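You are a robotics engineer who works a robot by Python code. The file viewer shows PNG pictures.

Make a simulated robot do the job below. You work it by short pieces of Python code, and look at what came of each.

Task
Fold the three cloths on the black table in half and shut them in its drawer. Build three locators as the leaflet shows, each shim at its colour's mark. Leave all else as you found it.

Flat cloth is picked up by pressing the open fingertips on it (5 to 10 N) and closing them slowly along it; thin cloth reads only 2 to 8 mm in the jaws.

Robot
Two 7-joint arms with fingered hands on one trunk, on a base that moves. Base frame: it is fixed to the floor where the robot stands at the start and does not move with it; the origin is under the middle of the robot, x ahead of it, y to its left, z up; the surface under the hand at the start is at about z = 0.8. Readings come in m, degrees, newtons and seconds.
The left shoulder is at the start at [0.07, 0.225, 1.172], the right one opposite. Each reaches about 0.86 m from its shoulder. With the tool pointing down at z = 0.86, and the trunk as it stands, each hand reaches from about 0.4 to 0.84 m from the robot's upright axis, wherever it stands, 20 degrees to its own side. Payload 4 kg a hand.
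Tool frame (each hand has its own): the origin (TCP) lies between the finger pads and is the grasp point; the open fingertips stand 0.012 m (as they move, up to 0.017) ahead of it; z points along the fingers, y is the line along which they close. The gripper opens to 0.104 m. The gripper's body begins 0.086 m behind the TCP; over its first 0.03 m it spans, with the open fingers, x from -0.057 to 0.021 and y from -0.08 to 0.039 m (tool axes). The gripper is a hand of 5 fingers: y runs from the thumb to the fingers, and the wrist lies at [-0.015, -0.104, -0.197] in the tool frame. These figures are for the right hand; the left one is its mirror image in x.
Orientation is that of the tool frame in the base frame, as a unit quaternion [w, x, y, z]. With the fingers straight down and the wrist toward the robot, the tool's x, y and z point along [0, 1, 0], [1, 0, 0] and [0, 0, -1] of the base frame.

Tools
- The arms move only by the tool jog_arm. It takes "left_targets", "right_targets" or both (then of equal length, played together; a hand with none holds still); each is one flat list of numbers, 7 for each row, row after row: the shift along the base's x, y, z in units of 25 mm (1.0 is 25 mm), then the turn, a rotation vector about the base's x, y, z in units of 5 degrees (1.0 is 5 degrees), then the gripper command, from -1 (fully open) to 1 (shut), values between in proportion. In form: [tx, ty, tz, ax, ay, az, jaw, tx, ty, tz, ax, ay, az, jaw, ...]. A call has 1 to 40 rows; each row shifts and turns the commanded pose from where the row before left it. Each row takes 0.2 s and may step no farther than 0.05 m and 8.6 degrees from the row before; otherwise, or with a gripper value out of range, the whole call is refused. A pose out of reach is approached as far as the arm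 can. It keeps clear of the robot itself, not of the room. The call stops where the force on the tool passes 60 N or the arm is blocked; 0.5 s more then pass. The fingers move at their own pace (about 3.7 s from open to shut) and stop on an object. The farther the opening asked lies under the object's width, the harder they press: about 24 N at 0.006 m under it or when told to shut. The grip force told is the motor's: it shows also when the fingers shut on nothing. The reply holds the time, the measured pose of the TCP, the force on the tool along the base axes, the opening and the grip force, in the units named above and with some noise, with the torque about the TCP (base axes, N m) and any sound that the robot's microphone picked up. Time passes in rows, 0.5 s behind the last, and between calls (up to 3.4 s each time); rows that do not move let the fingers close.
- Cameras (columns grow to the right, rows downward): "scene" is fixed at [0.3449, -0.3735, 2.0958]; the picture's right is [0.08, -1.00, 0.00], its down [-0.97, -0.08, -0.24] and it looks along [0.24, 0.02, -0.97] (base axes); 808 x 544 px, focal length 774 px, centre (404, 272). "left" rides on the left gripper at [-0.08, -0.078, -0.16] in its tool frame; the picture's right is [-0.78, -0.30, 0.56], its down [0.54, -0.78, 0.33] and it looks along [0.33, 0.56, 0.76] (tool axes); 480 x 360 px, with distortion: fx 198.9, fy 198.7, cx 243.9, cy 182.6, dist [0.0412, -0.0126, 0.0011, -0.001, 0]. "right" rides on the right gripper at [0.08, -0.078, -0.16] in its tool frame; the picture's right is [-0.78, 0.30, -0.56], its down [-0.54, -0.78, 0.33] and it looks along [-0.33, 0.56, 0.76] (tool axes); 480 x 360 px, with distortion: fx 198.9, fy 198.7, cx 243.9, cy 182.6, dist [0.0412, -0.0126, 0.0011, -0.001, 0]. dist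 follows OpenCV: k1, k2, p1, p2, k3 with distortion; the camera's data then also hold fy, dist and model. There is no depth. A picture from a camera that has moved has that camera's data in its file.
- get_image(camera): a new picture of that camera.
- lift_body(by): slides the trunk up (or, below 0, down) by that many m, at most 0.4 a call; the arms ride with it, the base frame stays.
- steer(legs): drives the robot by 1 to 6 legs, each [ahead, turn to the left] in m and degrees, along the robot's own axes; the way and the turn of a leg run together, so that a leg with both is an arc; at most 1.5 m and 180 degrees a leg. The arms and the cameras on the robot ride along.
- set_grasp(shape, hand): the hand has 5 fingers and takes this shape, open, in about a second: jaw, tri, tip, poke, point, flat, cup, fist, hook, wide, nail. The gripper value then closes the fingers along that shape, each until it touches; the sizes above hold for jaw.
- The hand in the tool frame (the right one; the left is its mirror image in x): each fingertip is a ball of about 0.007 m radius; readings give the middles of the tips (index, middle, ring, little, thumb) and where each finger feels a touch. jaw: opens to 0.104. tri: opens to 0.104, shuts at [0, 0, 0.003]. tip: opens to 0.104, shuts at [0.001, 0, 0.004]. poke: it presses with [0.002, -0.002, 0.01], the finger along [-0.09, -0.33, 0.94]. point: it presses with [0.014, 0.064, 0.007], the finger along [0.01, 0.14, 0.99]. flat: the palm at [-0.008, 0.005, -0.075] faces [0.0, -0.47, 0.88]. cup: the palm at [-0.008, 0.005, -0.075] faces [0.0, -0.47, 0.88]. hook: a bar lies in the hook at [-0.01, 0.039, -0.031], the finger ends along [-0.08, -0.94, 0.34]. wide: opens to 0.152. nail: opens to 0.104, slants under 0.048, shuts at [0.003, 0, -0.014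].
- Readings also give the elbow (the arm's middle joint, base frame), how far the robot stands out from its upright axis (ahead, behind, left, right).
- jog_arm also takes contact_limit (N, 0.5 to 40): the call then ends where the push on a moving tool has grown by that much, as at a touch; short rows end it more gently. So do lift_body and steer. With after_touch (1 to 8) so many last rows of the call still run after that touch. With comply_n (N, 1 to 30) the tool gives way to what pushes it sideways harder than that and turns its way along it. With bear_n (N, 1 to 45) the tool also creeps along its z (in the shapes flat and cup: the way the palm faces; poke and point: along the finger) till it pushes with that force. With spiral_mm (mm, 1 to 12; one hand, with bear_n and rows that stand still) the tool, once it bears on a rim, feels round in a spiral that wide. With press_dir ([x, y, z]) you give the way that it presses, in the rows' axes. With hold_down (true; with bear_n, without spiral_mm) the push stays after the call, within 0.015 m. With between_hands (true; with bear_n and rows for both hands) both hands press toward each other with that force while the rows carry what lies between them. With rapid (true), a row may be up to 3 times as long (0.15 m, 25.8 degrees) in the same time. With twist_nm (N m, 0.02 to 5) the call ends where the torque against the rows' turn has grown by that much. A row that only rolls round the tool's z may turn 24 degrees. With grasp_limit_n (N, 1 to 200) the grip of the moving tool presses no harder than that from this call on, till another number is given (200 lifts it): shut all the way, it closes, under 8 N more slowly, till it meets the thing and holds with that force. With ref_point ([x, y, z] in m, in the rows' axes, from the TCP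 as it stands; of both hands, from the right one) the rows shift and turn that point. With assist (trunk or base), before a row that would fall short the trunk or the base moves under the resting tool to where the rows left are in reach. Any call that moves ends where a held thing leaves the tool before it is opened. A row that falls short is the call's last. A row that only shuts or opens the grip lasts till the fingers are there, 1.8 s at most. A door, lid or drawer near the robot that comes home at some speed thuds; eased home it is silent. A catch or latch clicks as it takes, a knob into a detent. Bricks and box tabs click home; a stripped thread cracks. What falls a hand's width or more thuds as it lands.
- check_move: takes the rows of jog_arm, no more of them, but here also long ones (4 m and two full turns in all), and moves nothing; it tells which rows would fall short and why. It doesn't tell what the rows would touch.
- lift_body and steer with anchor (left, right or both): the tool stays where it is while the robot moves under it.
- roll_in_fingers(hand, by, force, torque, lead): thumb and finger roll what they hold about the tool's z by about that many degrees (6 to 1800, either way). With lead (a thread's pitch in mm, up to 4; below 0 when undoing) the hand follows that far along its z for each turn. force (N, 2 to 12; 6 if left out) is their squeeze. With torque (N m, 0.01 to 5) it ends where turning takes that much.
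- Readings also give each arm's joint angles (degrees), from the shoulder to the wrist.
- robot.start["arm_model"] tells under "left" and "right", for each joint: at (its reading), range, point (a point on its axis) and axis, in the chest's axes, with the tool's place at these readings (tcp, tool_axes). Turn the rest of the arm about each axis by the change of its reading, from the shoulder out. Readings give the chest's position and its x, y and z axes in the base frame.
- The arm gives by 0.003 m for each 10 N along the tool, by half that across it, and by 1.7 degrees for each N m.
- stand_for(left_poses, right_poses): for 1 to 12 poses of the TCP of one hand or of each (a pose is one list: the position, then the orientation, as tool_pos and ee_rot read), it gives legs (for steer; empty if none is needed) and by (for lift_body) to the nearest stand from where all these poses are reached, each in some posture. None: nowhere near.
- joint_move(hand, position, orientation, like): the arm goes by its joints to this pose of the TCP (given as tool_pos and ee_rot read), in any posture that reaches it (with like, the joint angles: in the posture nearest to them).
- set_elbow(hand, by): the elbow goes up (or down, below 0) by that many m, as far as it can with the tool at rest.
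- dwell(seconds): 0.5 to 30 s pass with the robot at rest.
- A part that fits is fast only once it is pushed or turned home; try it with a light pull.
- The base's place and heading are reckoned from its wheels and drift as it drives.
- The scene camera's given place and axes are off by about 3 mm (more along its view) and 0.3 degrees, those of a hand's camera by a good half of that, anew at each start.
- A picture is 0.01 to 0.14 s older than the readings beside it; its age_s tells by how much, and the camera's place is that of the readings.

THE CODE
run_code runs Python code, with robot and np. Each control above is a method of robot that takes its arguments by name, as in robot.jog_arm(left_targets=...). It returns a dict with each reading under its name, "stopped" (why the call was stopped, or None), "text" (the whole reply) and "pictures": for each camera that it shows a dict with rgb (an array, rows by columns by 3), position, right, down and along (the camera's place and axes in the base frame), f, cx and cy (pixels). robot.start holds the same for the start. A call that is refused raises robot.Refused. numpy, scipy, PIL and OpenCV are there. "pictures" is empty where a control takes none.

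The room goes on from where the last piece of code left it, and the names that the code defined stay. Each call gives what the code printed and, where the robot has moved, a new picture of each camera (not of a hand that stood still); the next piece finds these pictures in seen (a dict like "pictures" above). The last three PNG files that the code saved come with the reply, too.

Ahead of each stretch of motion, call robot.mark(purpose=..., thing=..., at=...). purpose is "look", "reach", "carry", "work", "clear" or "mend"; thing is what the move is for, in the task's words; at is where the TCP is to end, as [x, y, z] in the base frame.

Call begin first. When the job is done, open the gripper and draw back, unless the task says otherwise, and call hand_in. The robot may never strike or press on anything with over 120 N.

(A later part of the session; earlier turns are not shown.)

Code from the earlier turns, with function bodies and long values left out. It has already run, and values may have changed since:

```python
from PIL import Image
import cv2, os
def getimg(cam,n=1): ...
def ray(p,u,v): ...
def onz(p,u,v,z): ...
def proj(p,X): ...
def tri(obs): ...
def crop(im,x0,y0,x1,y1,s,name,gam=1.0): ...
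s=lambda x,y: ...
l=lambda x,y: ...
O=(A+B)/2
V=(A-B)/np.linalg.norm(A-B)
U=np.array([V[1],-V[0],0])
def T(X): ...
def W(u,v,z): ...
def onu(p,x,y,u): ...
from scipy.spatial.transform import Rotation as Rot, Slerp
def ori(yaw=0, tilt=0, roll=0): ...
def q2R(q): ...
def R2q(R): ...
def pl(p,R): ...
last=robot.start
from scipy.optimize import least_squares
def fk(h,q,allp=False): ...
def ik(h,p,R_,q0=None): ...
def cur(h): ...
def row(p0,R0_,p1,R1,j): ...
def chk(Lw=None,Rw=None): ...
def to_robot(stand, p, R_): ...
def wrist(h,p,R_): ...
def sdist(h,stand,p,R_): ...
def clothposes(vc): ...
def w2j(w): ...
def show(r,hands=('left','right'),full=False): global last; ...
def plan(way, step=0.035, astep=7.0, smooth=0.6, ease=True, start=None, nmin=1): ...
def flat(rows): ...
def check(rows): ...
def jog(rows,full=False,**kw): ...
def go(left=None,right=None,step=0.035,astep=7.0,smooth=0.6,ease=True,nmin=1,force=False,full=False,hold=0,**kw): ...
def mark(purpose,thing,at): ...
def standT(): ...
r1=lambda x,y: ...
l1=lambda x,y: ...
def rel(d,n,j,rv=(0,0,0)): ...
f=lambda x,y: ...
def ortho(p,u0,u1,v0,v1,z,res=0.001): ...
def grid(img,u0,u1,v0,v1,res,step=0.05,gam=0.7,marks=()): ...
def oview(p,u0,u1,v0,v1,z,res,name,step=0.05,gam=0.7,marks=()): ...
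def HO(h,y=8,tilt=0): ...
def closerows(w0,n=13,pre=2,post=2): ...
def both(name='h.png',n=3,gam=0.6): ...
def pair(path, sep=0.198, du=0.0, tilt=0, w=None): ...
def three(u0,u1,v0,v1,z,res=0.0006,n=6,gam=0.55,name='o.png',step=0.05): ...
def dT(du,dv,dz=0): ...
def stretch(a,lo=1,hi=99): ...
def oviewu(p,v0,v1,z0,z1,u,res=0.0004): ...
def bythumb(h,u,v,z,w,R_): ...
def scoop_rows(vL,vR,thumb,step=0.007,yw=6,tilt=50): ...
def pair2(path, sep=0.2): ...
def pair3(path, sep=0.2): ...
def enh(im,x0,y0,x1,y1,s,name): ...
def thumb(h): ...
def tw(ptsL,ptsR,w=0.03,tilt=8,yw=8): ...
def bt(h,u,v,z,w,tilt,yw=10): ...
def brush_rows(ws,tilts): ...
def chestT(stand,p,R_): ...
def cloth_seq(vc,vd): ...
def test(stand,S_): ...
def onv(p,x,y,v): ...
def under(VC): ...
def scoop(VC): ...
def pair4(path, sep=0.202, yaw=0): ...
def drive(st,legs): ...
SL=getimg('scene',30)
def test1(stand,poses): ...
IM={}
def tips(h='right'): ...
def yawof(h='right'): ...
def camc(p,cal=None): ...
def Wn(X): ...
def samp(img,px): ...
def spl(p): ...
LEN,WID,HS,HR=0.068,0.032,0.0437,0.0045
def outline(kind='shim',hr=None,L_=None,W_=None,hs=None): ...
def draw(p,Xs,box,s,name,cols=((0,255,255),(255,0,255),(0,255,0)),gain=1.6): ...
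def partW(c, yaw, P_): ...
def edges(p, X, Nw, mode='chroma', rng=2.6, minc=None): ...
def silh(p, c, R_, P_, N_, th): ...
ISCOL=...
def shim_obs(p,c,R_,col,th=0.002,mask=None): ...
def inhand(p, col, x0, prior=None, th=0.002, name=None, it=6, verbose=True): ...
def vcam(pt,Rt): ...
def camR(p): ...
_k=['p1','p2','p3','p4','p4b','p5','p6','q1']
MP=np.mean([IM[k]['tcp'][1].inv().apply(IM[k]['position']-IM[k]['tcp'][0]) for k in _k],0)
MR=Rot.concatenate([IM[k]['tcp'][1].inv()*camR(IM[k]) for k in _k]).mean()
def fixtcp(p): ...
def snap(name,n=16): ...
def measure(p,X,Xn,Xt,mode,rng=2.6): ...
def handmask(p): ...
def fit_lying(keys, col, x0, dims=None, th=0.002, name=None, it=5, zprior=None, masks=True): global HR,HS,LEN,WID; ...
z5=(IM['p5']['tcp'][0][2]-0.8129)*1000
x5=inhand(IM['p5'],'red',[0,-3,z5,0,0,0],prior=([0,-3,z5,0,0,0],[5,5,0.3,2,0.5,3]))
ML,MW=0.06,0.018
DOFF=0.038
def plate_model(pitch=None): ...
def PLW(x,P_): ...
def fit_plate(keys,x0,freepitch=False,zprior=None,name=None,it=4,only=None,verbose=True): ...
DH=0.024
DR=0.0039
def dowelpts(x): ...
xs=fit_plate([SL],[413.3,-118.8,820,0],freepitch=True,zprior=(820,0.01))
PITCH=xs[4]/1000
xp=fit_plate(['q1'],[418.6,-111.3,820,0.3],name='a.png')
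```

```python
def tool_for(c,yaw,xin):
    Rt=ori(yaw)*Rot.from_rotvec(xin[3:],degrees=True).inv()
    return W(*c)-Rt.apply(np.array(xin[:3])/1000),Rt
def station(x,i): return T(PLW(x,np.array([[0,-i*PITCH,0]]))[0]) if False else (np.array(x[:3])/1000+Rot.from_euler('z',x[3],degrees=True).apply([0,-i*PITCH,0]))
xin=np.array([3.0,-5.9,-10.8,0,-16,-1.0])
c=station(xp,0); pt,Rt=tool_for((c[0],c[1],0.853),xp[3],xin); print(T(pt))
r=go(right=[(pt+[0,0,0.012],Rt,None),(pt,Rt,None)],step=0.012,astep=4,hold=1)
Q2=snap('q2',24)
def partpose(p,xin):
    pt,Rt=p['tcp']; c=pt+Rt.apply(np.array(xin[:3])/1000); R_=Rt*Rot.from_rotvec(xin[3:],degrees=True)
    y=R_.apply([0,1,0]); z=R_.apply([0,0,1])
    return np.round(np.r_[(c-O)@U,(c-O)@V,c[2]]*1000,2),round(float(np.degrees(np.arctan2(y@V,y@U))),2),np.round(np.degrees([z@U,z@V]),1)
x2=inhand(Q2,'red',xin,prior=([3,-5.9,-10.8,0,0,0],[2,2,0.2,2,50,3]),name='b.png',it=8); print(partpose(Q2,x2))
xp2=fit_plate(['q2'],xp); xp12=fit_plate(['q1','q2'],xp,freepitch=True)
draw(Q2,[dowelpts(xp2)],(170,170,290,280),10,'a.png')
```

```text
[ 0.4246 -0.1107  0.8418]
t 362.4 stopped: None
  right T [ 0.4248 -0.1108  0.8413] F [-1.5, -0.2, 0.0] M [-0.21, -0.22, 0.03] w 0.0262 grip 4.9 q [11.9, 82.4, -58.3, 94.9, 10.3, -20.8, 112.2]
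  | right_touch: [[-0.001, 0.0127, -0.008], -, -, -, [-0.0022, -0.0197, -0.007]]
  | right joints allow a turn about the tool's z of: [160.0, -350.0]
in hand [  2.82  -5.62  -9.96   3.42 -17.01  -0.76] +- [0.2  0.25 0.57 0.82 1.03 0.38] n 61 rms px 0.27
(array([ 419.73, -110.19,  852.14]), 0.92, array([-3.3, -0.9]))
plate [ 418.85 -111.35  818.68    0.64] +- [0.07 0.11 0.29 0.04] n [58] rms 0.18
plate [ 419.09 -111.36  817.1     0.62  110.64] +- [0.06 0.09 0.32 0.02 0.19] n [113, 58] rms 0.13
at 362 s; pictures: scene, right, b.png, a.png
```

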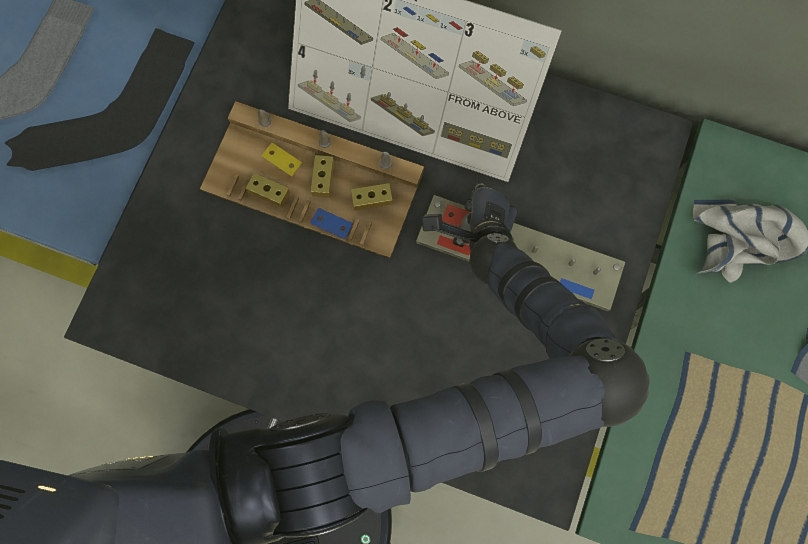

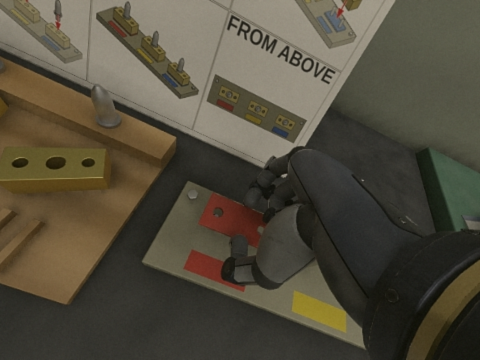

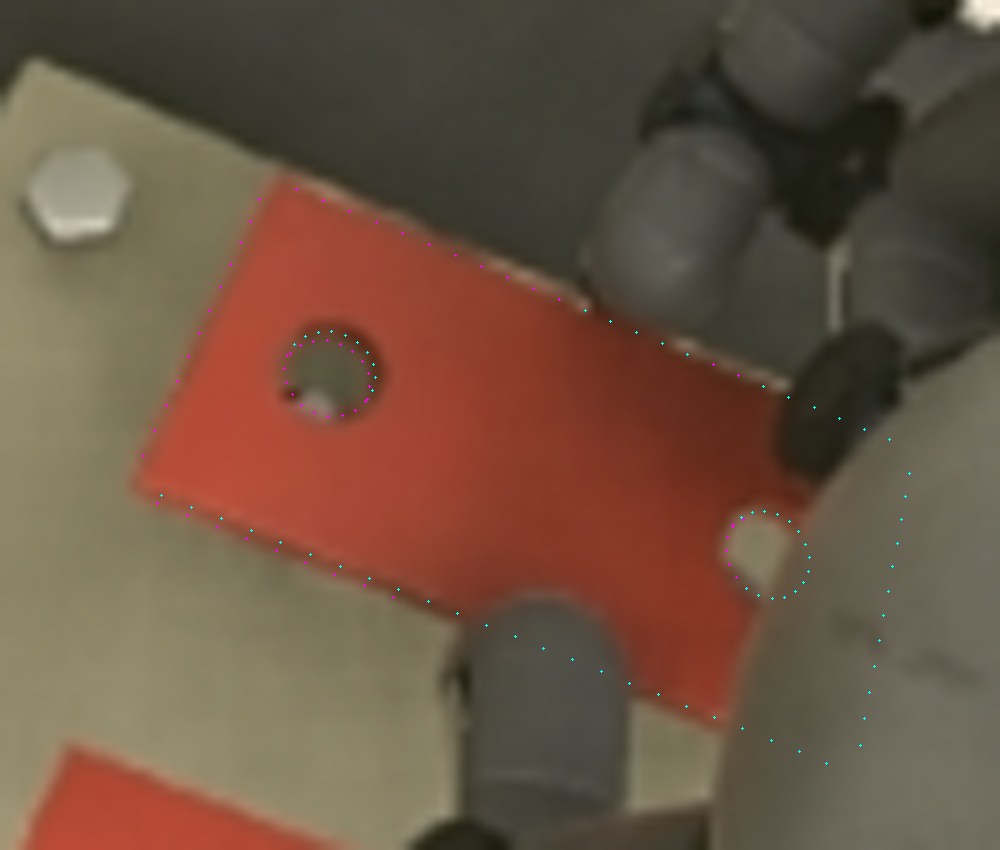

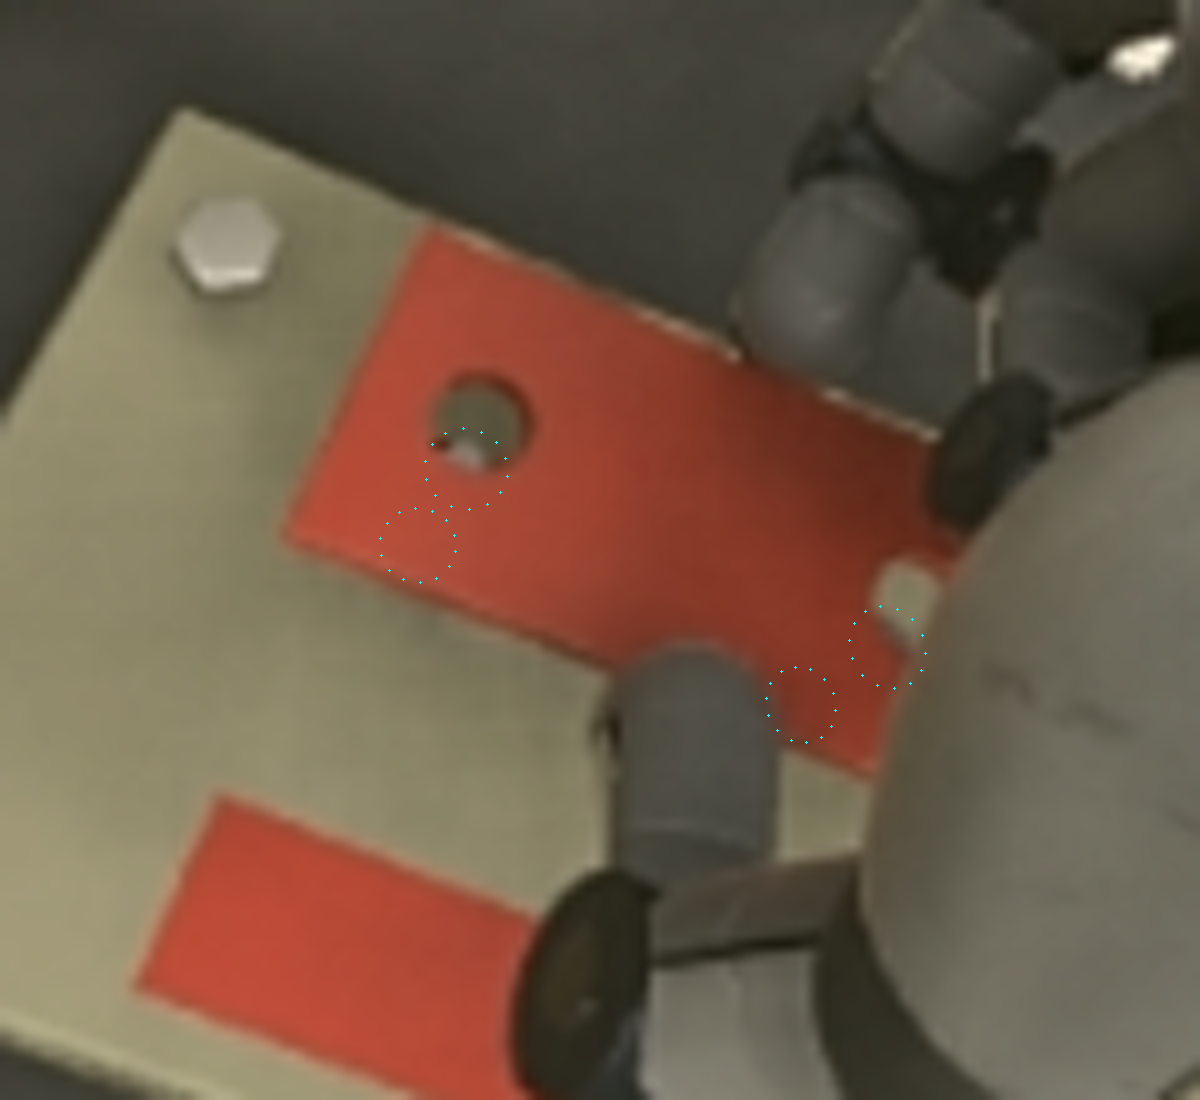

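```python
r=jog({'right':rel(dT(-0.0005,-0.0012,-0.0055),2,1.0)+rel([0,0,0],1,1.0)})
Q3=snap('q3',24)
x3=inhand(Q3,'red',x2,prior=([3,-5.9,-10.8,0,0,0],[2,2,0.1,2,50,3]),it=8); print(partpose(Q3,x3))
xp3=fit_plate(['q3'],xp2)
DH=0.0255
Image.fromarray(np.hstack([draw(Q3,[dowelpts(xp3)],(200,190,275,250),12,None),draw(Q3,[],(200,190,275,250),12,None,gain=2.2)])).save('a.png')
```

```text
t 363.3 stopped: None
  right T [ 0.4245 -0.1118  0.8366] F [-1.0, 1.5, 0.7] M [-0.49, -0.07, 0.03] w 0.0262 grip 5.1 q [11.5, 81.8, -58.1, 94.2, 9.3, -20.6, 112.8]
  | right_touch: [[-0.0012, 0.0117, -0.0084], -, -, -, [-0.0017, -0.0201, -0.0068]]
  | right joints allow a turn about the tool's z of: [160.0, -350.0]
in hand [  2.99  -5.88 -10.75   1.55 -16.69  -1.03] +- [0.08 0.11 0.12 0.6  1.06 0.41] n 60 rms px 0.46
(array([ 419.27, -111.22,  848.04]), 0.93, array([-1.4, -0.6]))
plate [ 418.92 -111.34  818.5     0.63] +- [0.07 0.11 0.27 0.04] n [56] rms 0.17
at 363 s; pictures: scene, right, a.png
```

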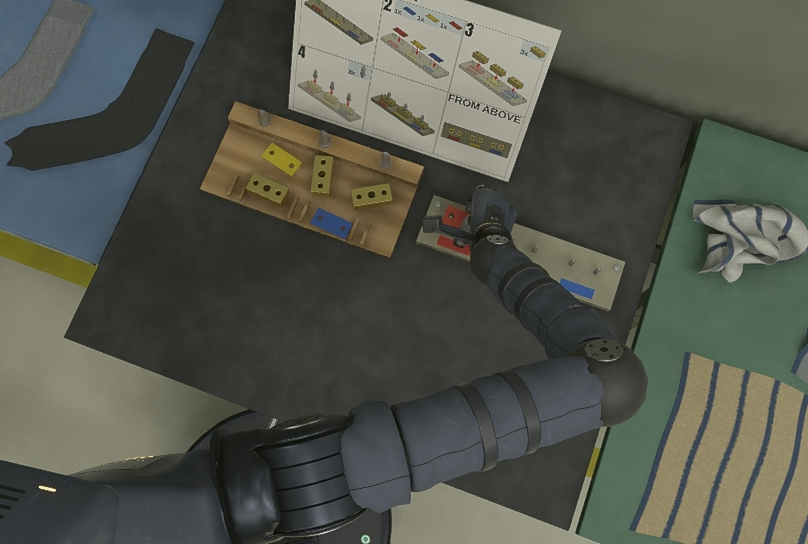

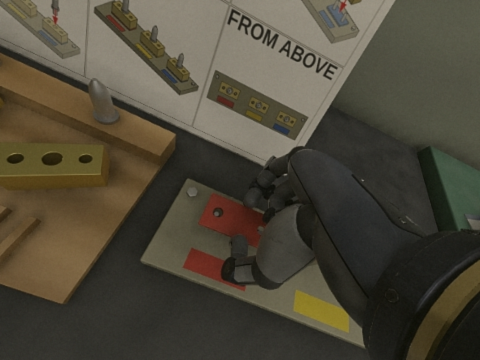

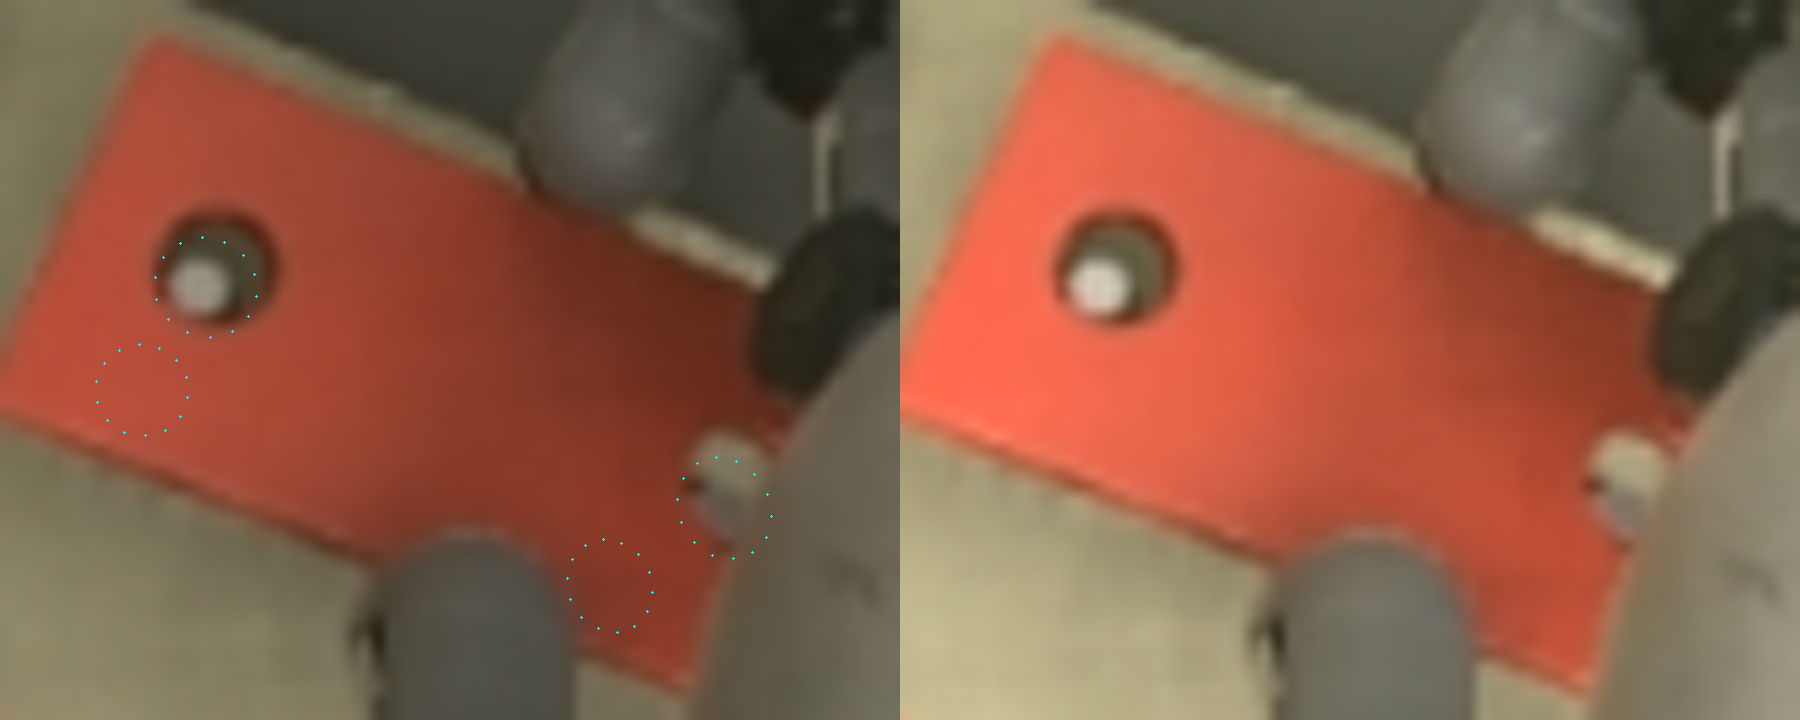

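```python
r=jog({'right':rel(dT(-0.0003,0,-0.006),3,1.0)+rel([0,0,-0.010],3,1.0)},contact_limit=6)
Q4=snap('q4',16)
x4=inhand(Q4,'red',x3,prior=([3,-5.9,-10.8,0,0,0],[2,2,0.1,2,50,3]),it=8); print(partpose(Q4,x4))
draw(Q4,[],(180,170,290,280),10,'a.png',gain=2.2)
```

```text
t 365.0 stopped: None
  right T [ 0.4239 -0.1118  0.8207] F [-3.1, 1.1, -0.2] M [-0.22, -0.06, 0.2] w 0.026 grip 5.5 q [14.1, 79.9, -62.0, 91.9, 5.6, -19.9, 116.1]
  | right_touch: [[0.0003, 0.013, -0.0085], -, -, -, [-0.0013, -0.0207, -0.0075]]
  | right joints allow a turn about the tool's z of: [170.0, -130.0]
in hand [  3.12  -6.19 -10.79   1.04 -16.68  -1.02] +- [0.07 0.1  0.1  0.67 1.15 0.42] n 50 rms px 0.42
(array([ 418.33, -111.08,  832.26]), 0.87, array([-0.9, -0.6]))
at 365 s; pictures: scene, right, a.png
```

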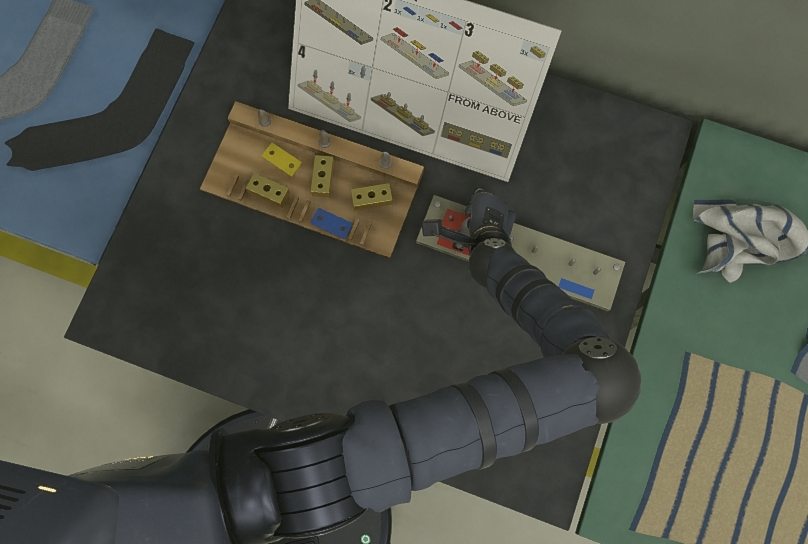

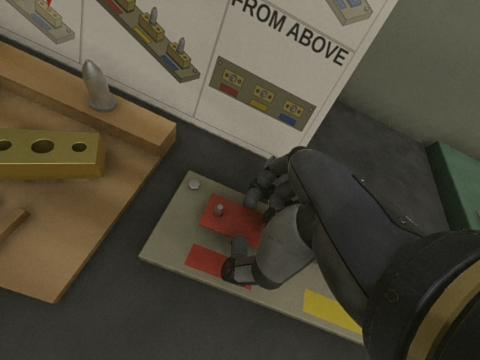

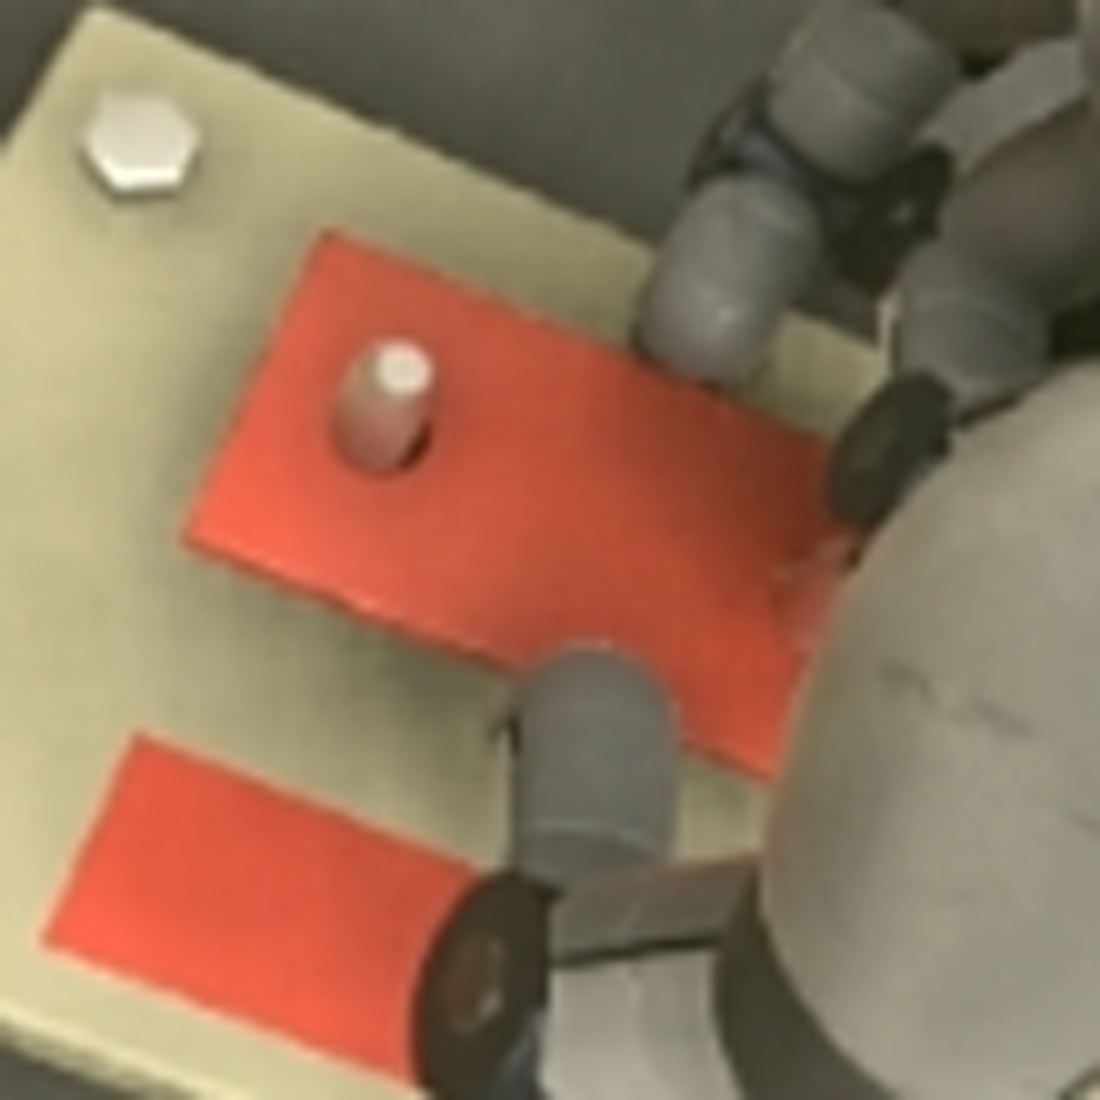

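```python
r=jog({'right':rel([0,0,-0.005],2,1.0)},contact_limit=5)
mark('clear','red shim',W(0.42,-0.10,0.89))
r=jog({'right':[[0]*6+[w2j(0.042)]]+rel([0,0,0.008],1,w2j(0.042))+rel([0,0,0.045],3,w2j(0.042),rv=-16*U*0.6)})
print(yawof())
Q5=snap('q5',16)
draw(Q5,[],(150,160,290,290),9,'a.png',gain=2.2)
```

```text
t 365.8 stopped: None
  right T [ 0.4239 -0.1118  0.8162] F [-1.1, 1.4, 0.3] M [-0.19, 0.15, 0.06] w 0.0251 grip 4.8 q [13.8, 79.2, -61.8, 91.1, 4.9, -19.8, 116.4]
  | right_touch: [[-0.0012, 0.0115, -0.0068], -, -, -, [-0.0015, -0.02, -0.0073]]
  | right joints allow a turn about the tool's z of: [180.0, -120.0]
t 367.9 stopped: None
  right T [ 0.4239 -0.1121  0.8687] F [-1.1, 1.4, -1.1] M [-0.23, -0.19, -0.23] w 0.0419 grip 0.0 q [21.8, 84.7, -63.7, 102.0, 22.0, -34.9, 97.4]
  | right joints allow a turn about the tool's z of: [140.0, -20.0]
(-0.34, array([-0.06,  6.52]))
at 368 s; pictures: scene, right, a.png
```

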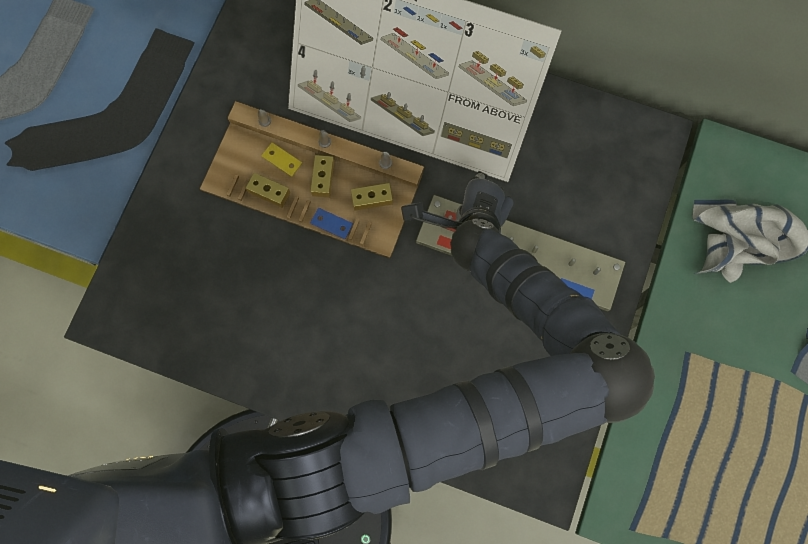

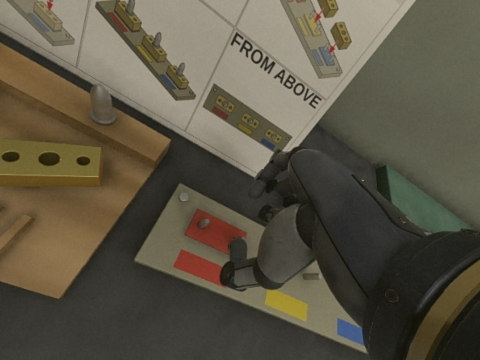

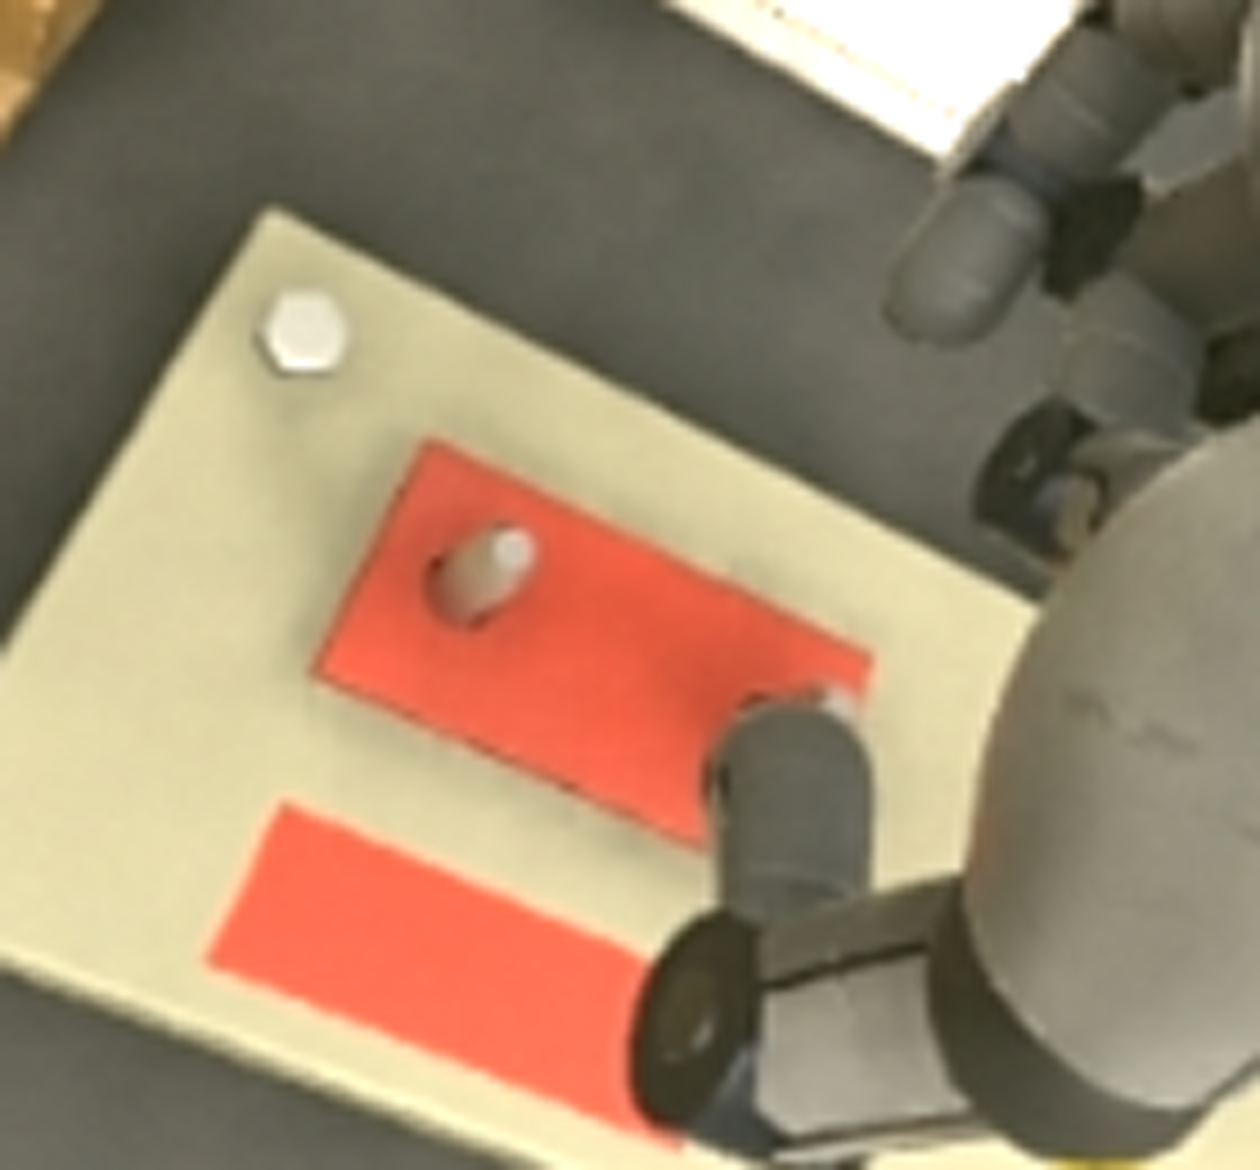

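```python
xp5=fit_plate(['q5'],xp3)
x=fit_lying(['q5'],'red',(0.4189,-0.1113,0.823,0.6),name='a.png')
# height from the offset along the line of sight
for z in (0.8205,0.823,0.826): fit_lying(['q5'],'red',(0.4189,-0.1113,z,0.6),zprior=(z,1e-6))
Image.fromarray(np.hstack([oview(IM[k],0.37,0.50,0.14,0.29,0.813,0.00018,None,step=0.01,gam=0.8) for k in ('p1','p2')])).save('b.png')
```

```text
plate [ 418.74 -111.26  818.89    0.64] +- [0.06 0.14 0.23 0.03] n [83] rms 0.19
red [ 419.47 -111.29  820.51    0.5 ] +- [0.21 0.12 0.65 0.17] n [66] rms 0.36
red [ 419.47 -111.29  820.5     0.5 ] +- [0.05 0.09 0.   0.17] n [66] rms 0.36
red [ 418.7  -110.98  823.      0.35] +- [0.06 0.08 0.   0.19] n [65] rms 0.38
red [ 417.76 -110.65  826.     -0.05] +- [0.08 0.09 0.   0.22] n [66] rms 0.49
at 368 s; pictures: a.png, b.png
```

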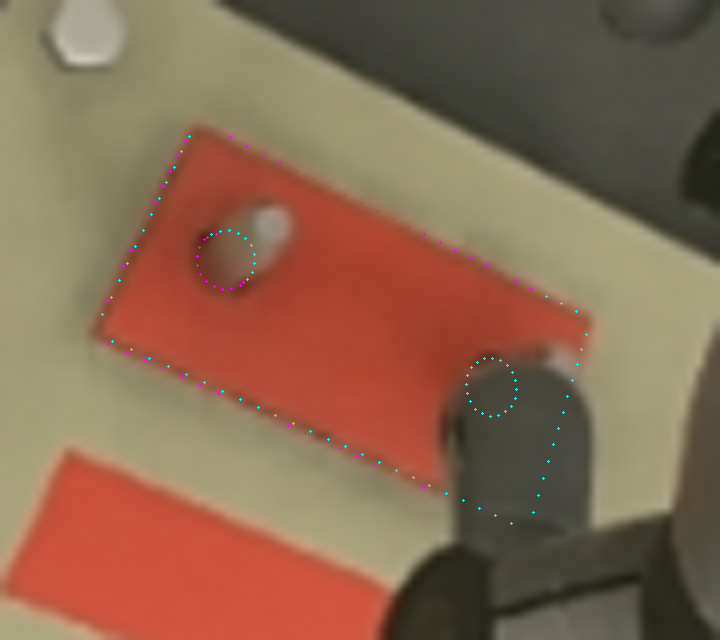

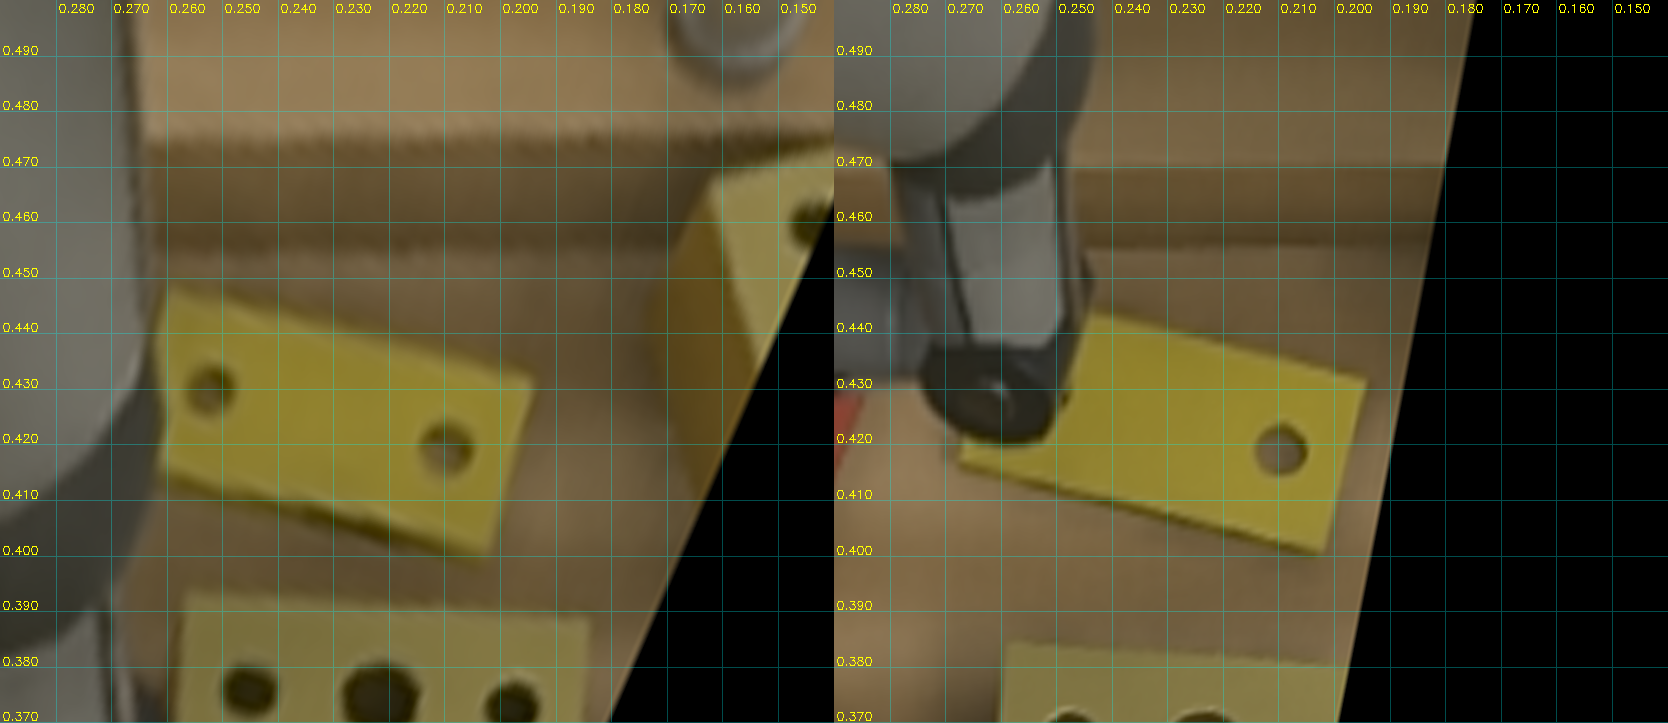

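```python
def ontoolx(p,x,y,tx):
    o,d=ray(p,x,y); pt,Rt=p['tcp']; o=Rt.inv().apply(o-pt); d=Rt.inv().apply(d); return np.round(o+d*(tx-o[0])/d[0],4)
p=IM['p4b']
for n,(x,y),tx in (('index tip',(255.5,191),0.0025),('index DIP',(258,177),0.009),('index PIP',(275,155),0.010),('thumb tip',(237.5,247),0.0025),('thumb IP',(227,274),0.010),('middle DIP',(265,213),-0.003),('middle PIP',(271,186),-0.003)): print(n,ontoolx(p,x,y,tx))
Image.fromarray(np.hstack([oview(IM['p3'],0.31,0.47,0.24,0.36,z,0.0002,None,step=0.01,gam=0.8) for z in (0.811,0.821)]+[oview(IM['p2'],0.31,0.47,0.24,0.36,0.821,0.0002,None,step=0.01,gam=0.8)])).save('a.png')
```

```text
index tip [ 0.0025  0.0257 -0.0187]
index DIP [ 0.009   0.0351 -0.0268]
index PIP [ 0.01    0.0517 -0.0464]
thumb tip [ 0.0025 -0.0303 -0.0196]
thumb IP [ 0.01   -0.0535 -0.0312]
middle DIP [-0.003  -0.     -0.0363]
middle PIP [-0.003   0.0294 -0.034 ]
at 368 s; pictures: a.png
```

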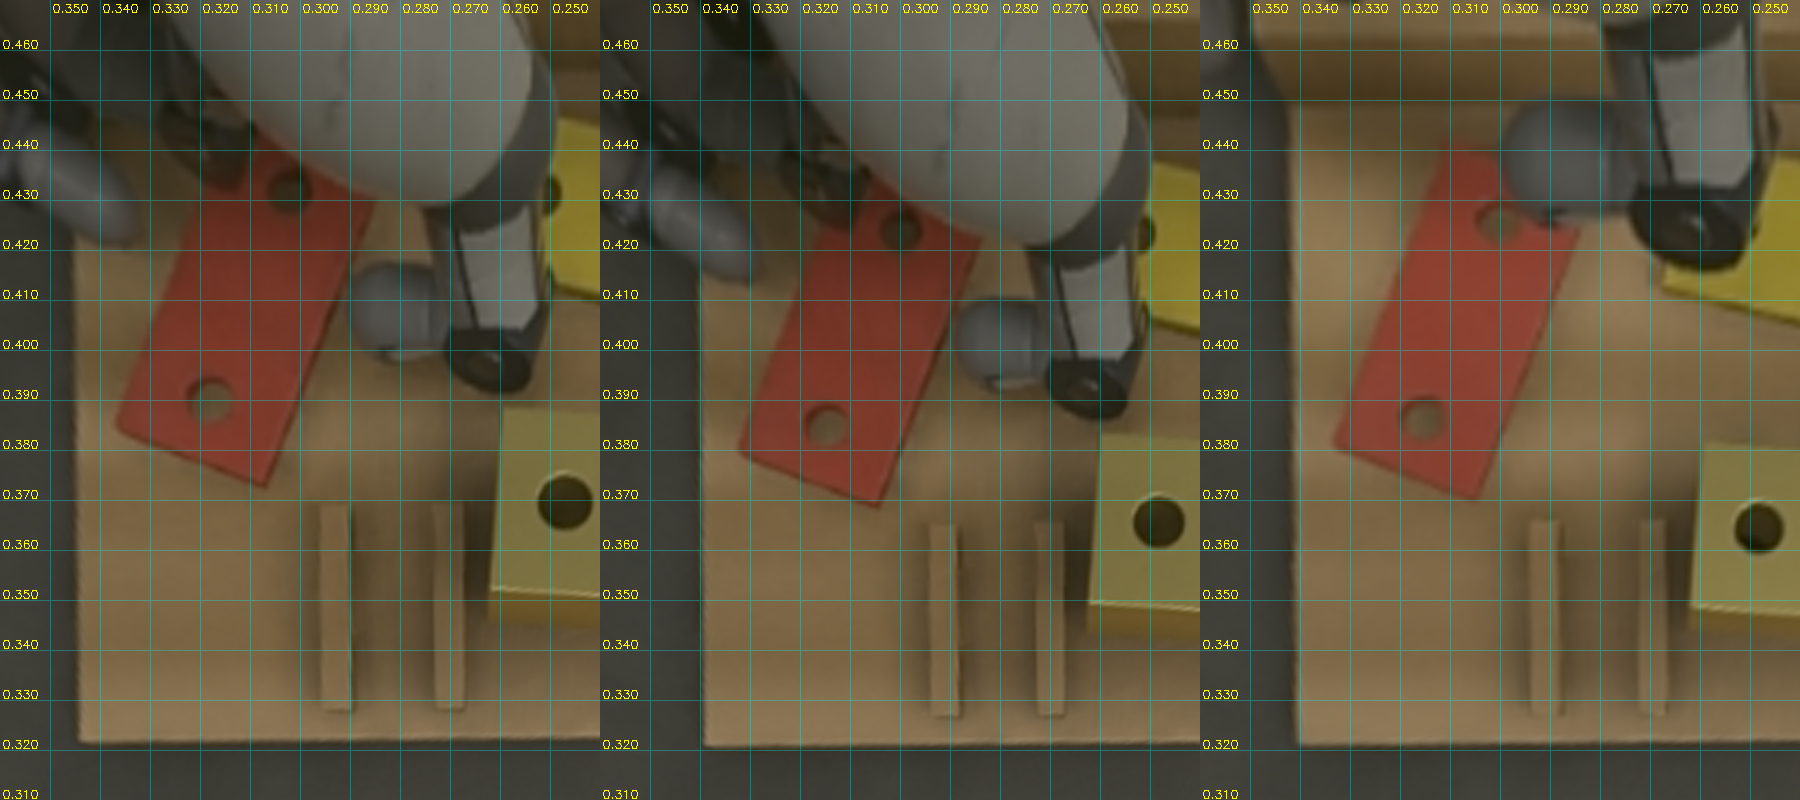

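```python
mark('reach','yellow shim',W(0.4233,0.2302,0.806))
r=go(right=[(W(0.41,-0.05,0.89),ori(-3),0.03),(W(0.405,0.16,0.885),ori(-12),0.012),(W(0.4225,0.228,0.855),ori(-13.9),0.008)],step=0.035,astep=6,smooth=0.8,hold=1)
print(last['right_fingertips'])
Y1=snap('y1',16)
oview(Y1,0.31,0.50,0.12,0.35,0.8135,0.00018,'a.png',step=0.01,gam=0.8)
```

```text
t 371.0 stopped: None
  right T [0.4228 0.2284 0.8557] F [-2.3, 0.9, 2.0] M [-0.18, -0.03, -0.06] w 0.0087 grip 0.0 q [47.3, 25.8, -65.0, 74.0, 15.4, -84.0, 94.1]
  | right joints allow a turn about the tool's z of: [60.0, -80.0]
[[0.0037, 0.0094, -0.0131], [-0.0094, -0.0047, -0.0465], [-0.0252, -0.0066, -0.0547], [-0.0362, -0.0082, -0.0622], [0.0033, -0.012, -0.0147]]
at 371 s; pictures: scene, right, a.png
```

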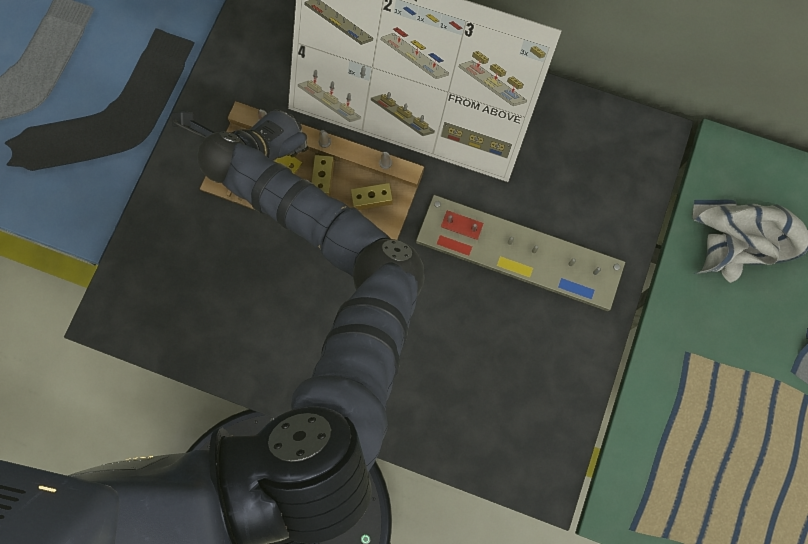

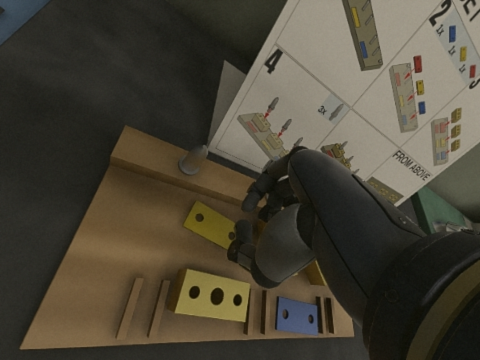

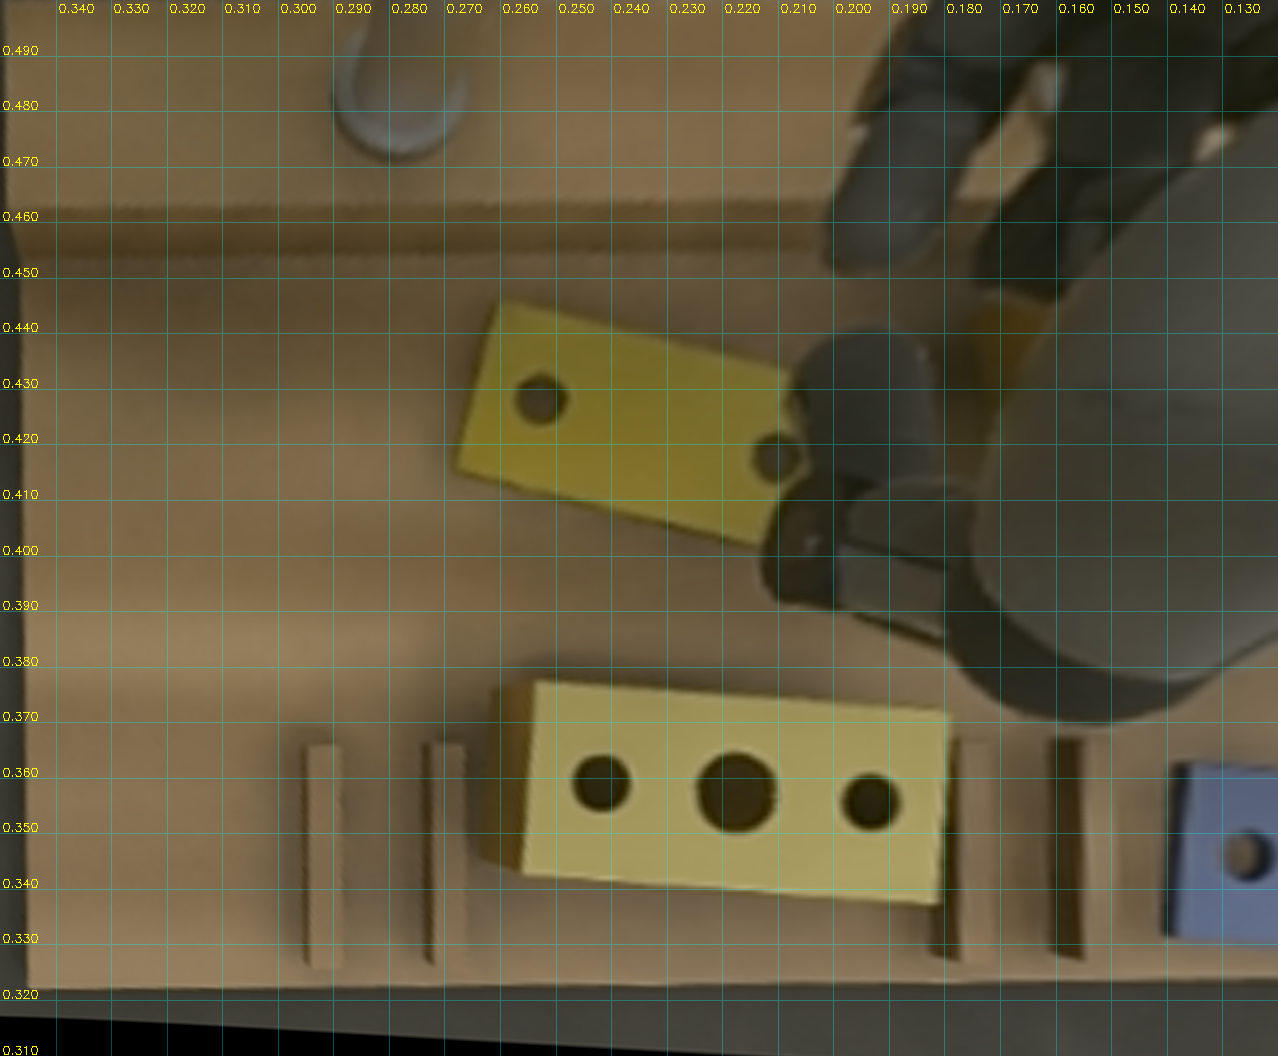

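```python
import inspect
print(list(IM.keys()))
print(LEN,WID,HS,HR,PITCH,DH,DR)
p=snap('y_pre',4)
Image.fromarray(np.clip(p['rgb']*1.3,0,255).astype(np.uint8)).resize((1440,1080),Image.BICUBIC).save('a.png')
s=getimg('scene',4)
Image.fromarray(np.clip(s['rgb'],0,255).astype(np.uint8)).resize((1616,1088),Image.BICUBIC).save('b.png')
```

```text
['p1', 'p2', 'p3', 'p4', 'p4b', 'p5', 'p6', 'p6b', 'q1', 'q2', 'q3', 'q4', 'q5', 'y1']
0.067377859041711 0.032321345219185976 0.0433411500999962 0.004077859010036056 0.10916946736279093 0.0255 0.0039
at 371 s; pictures: a.png, b.png
```

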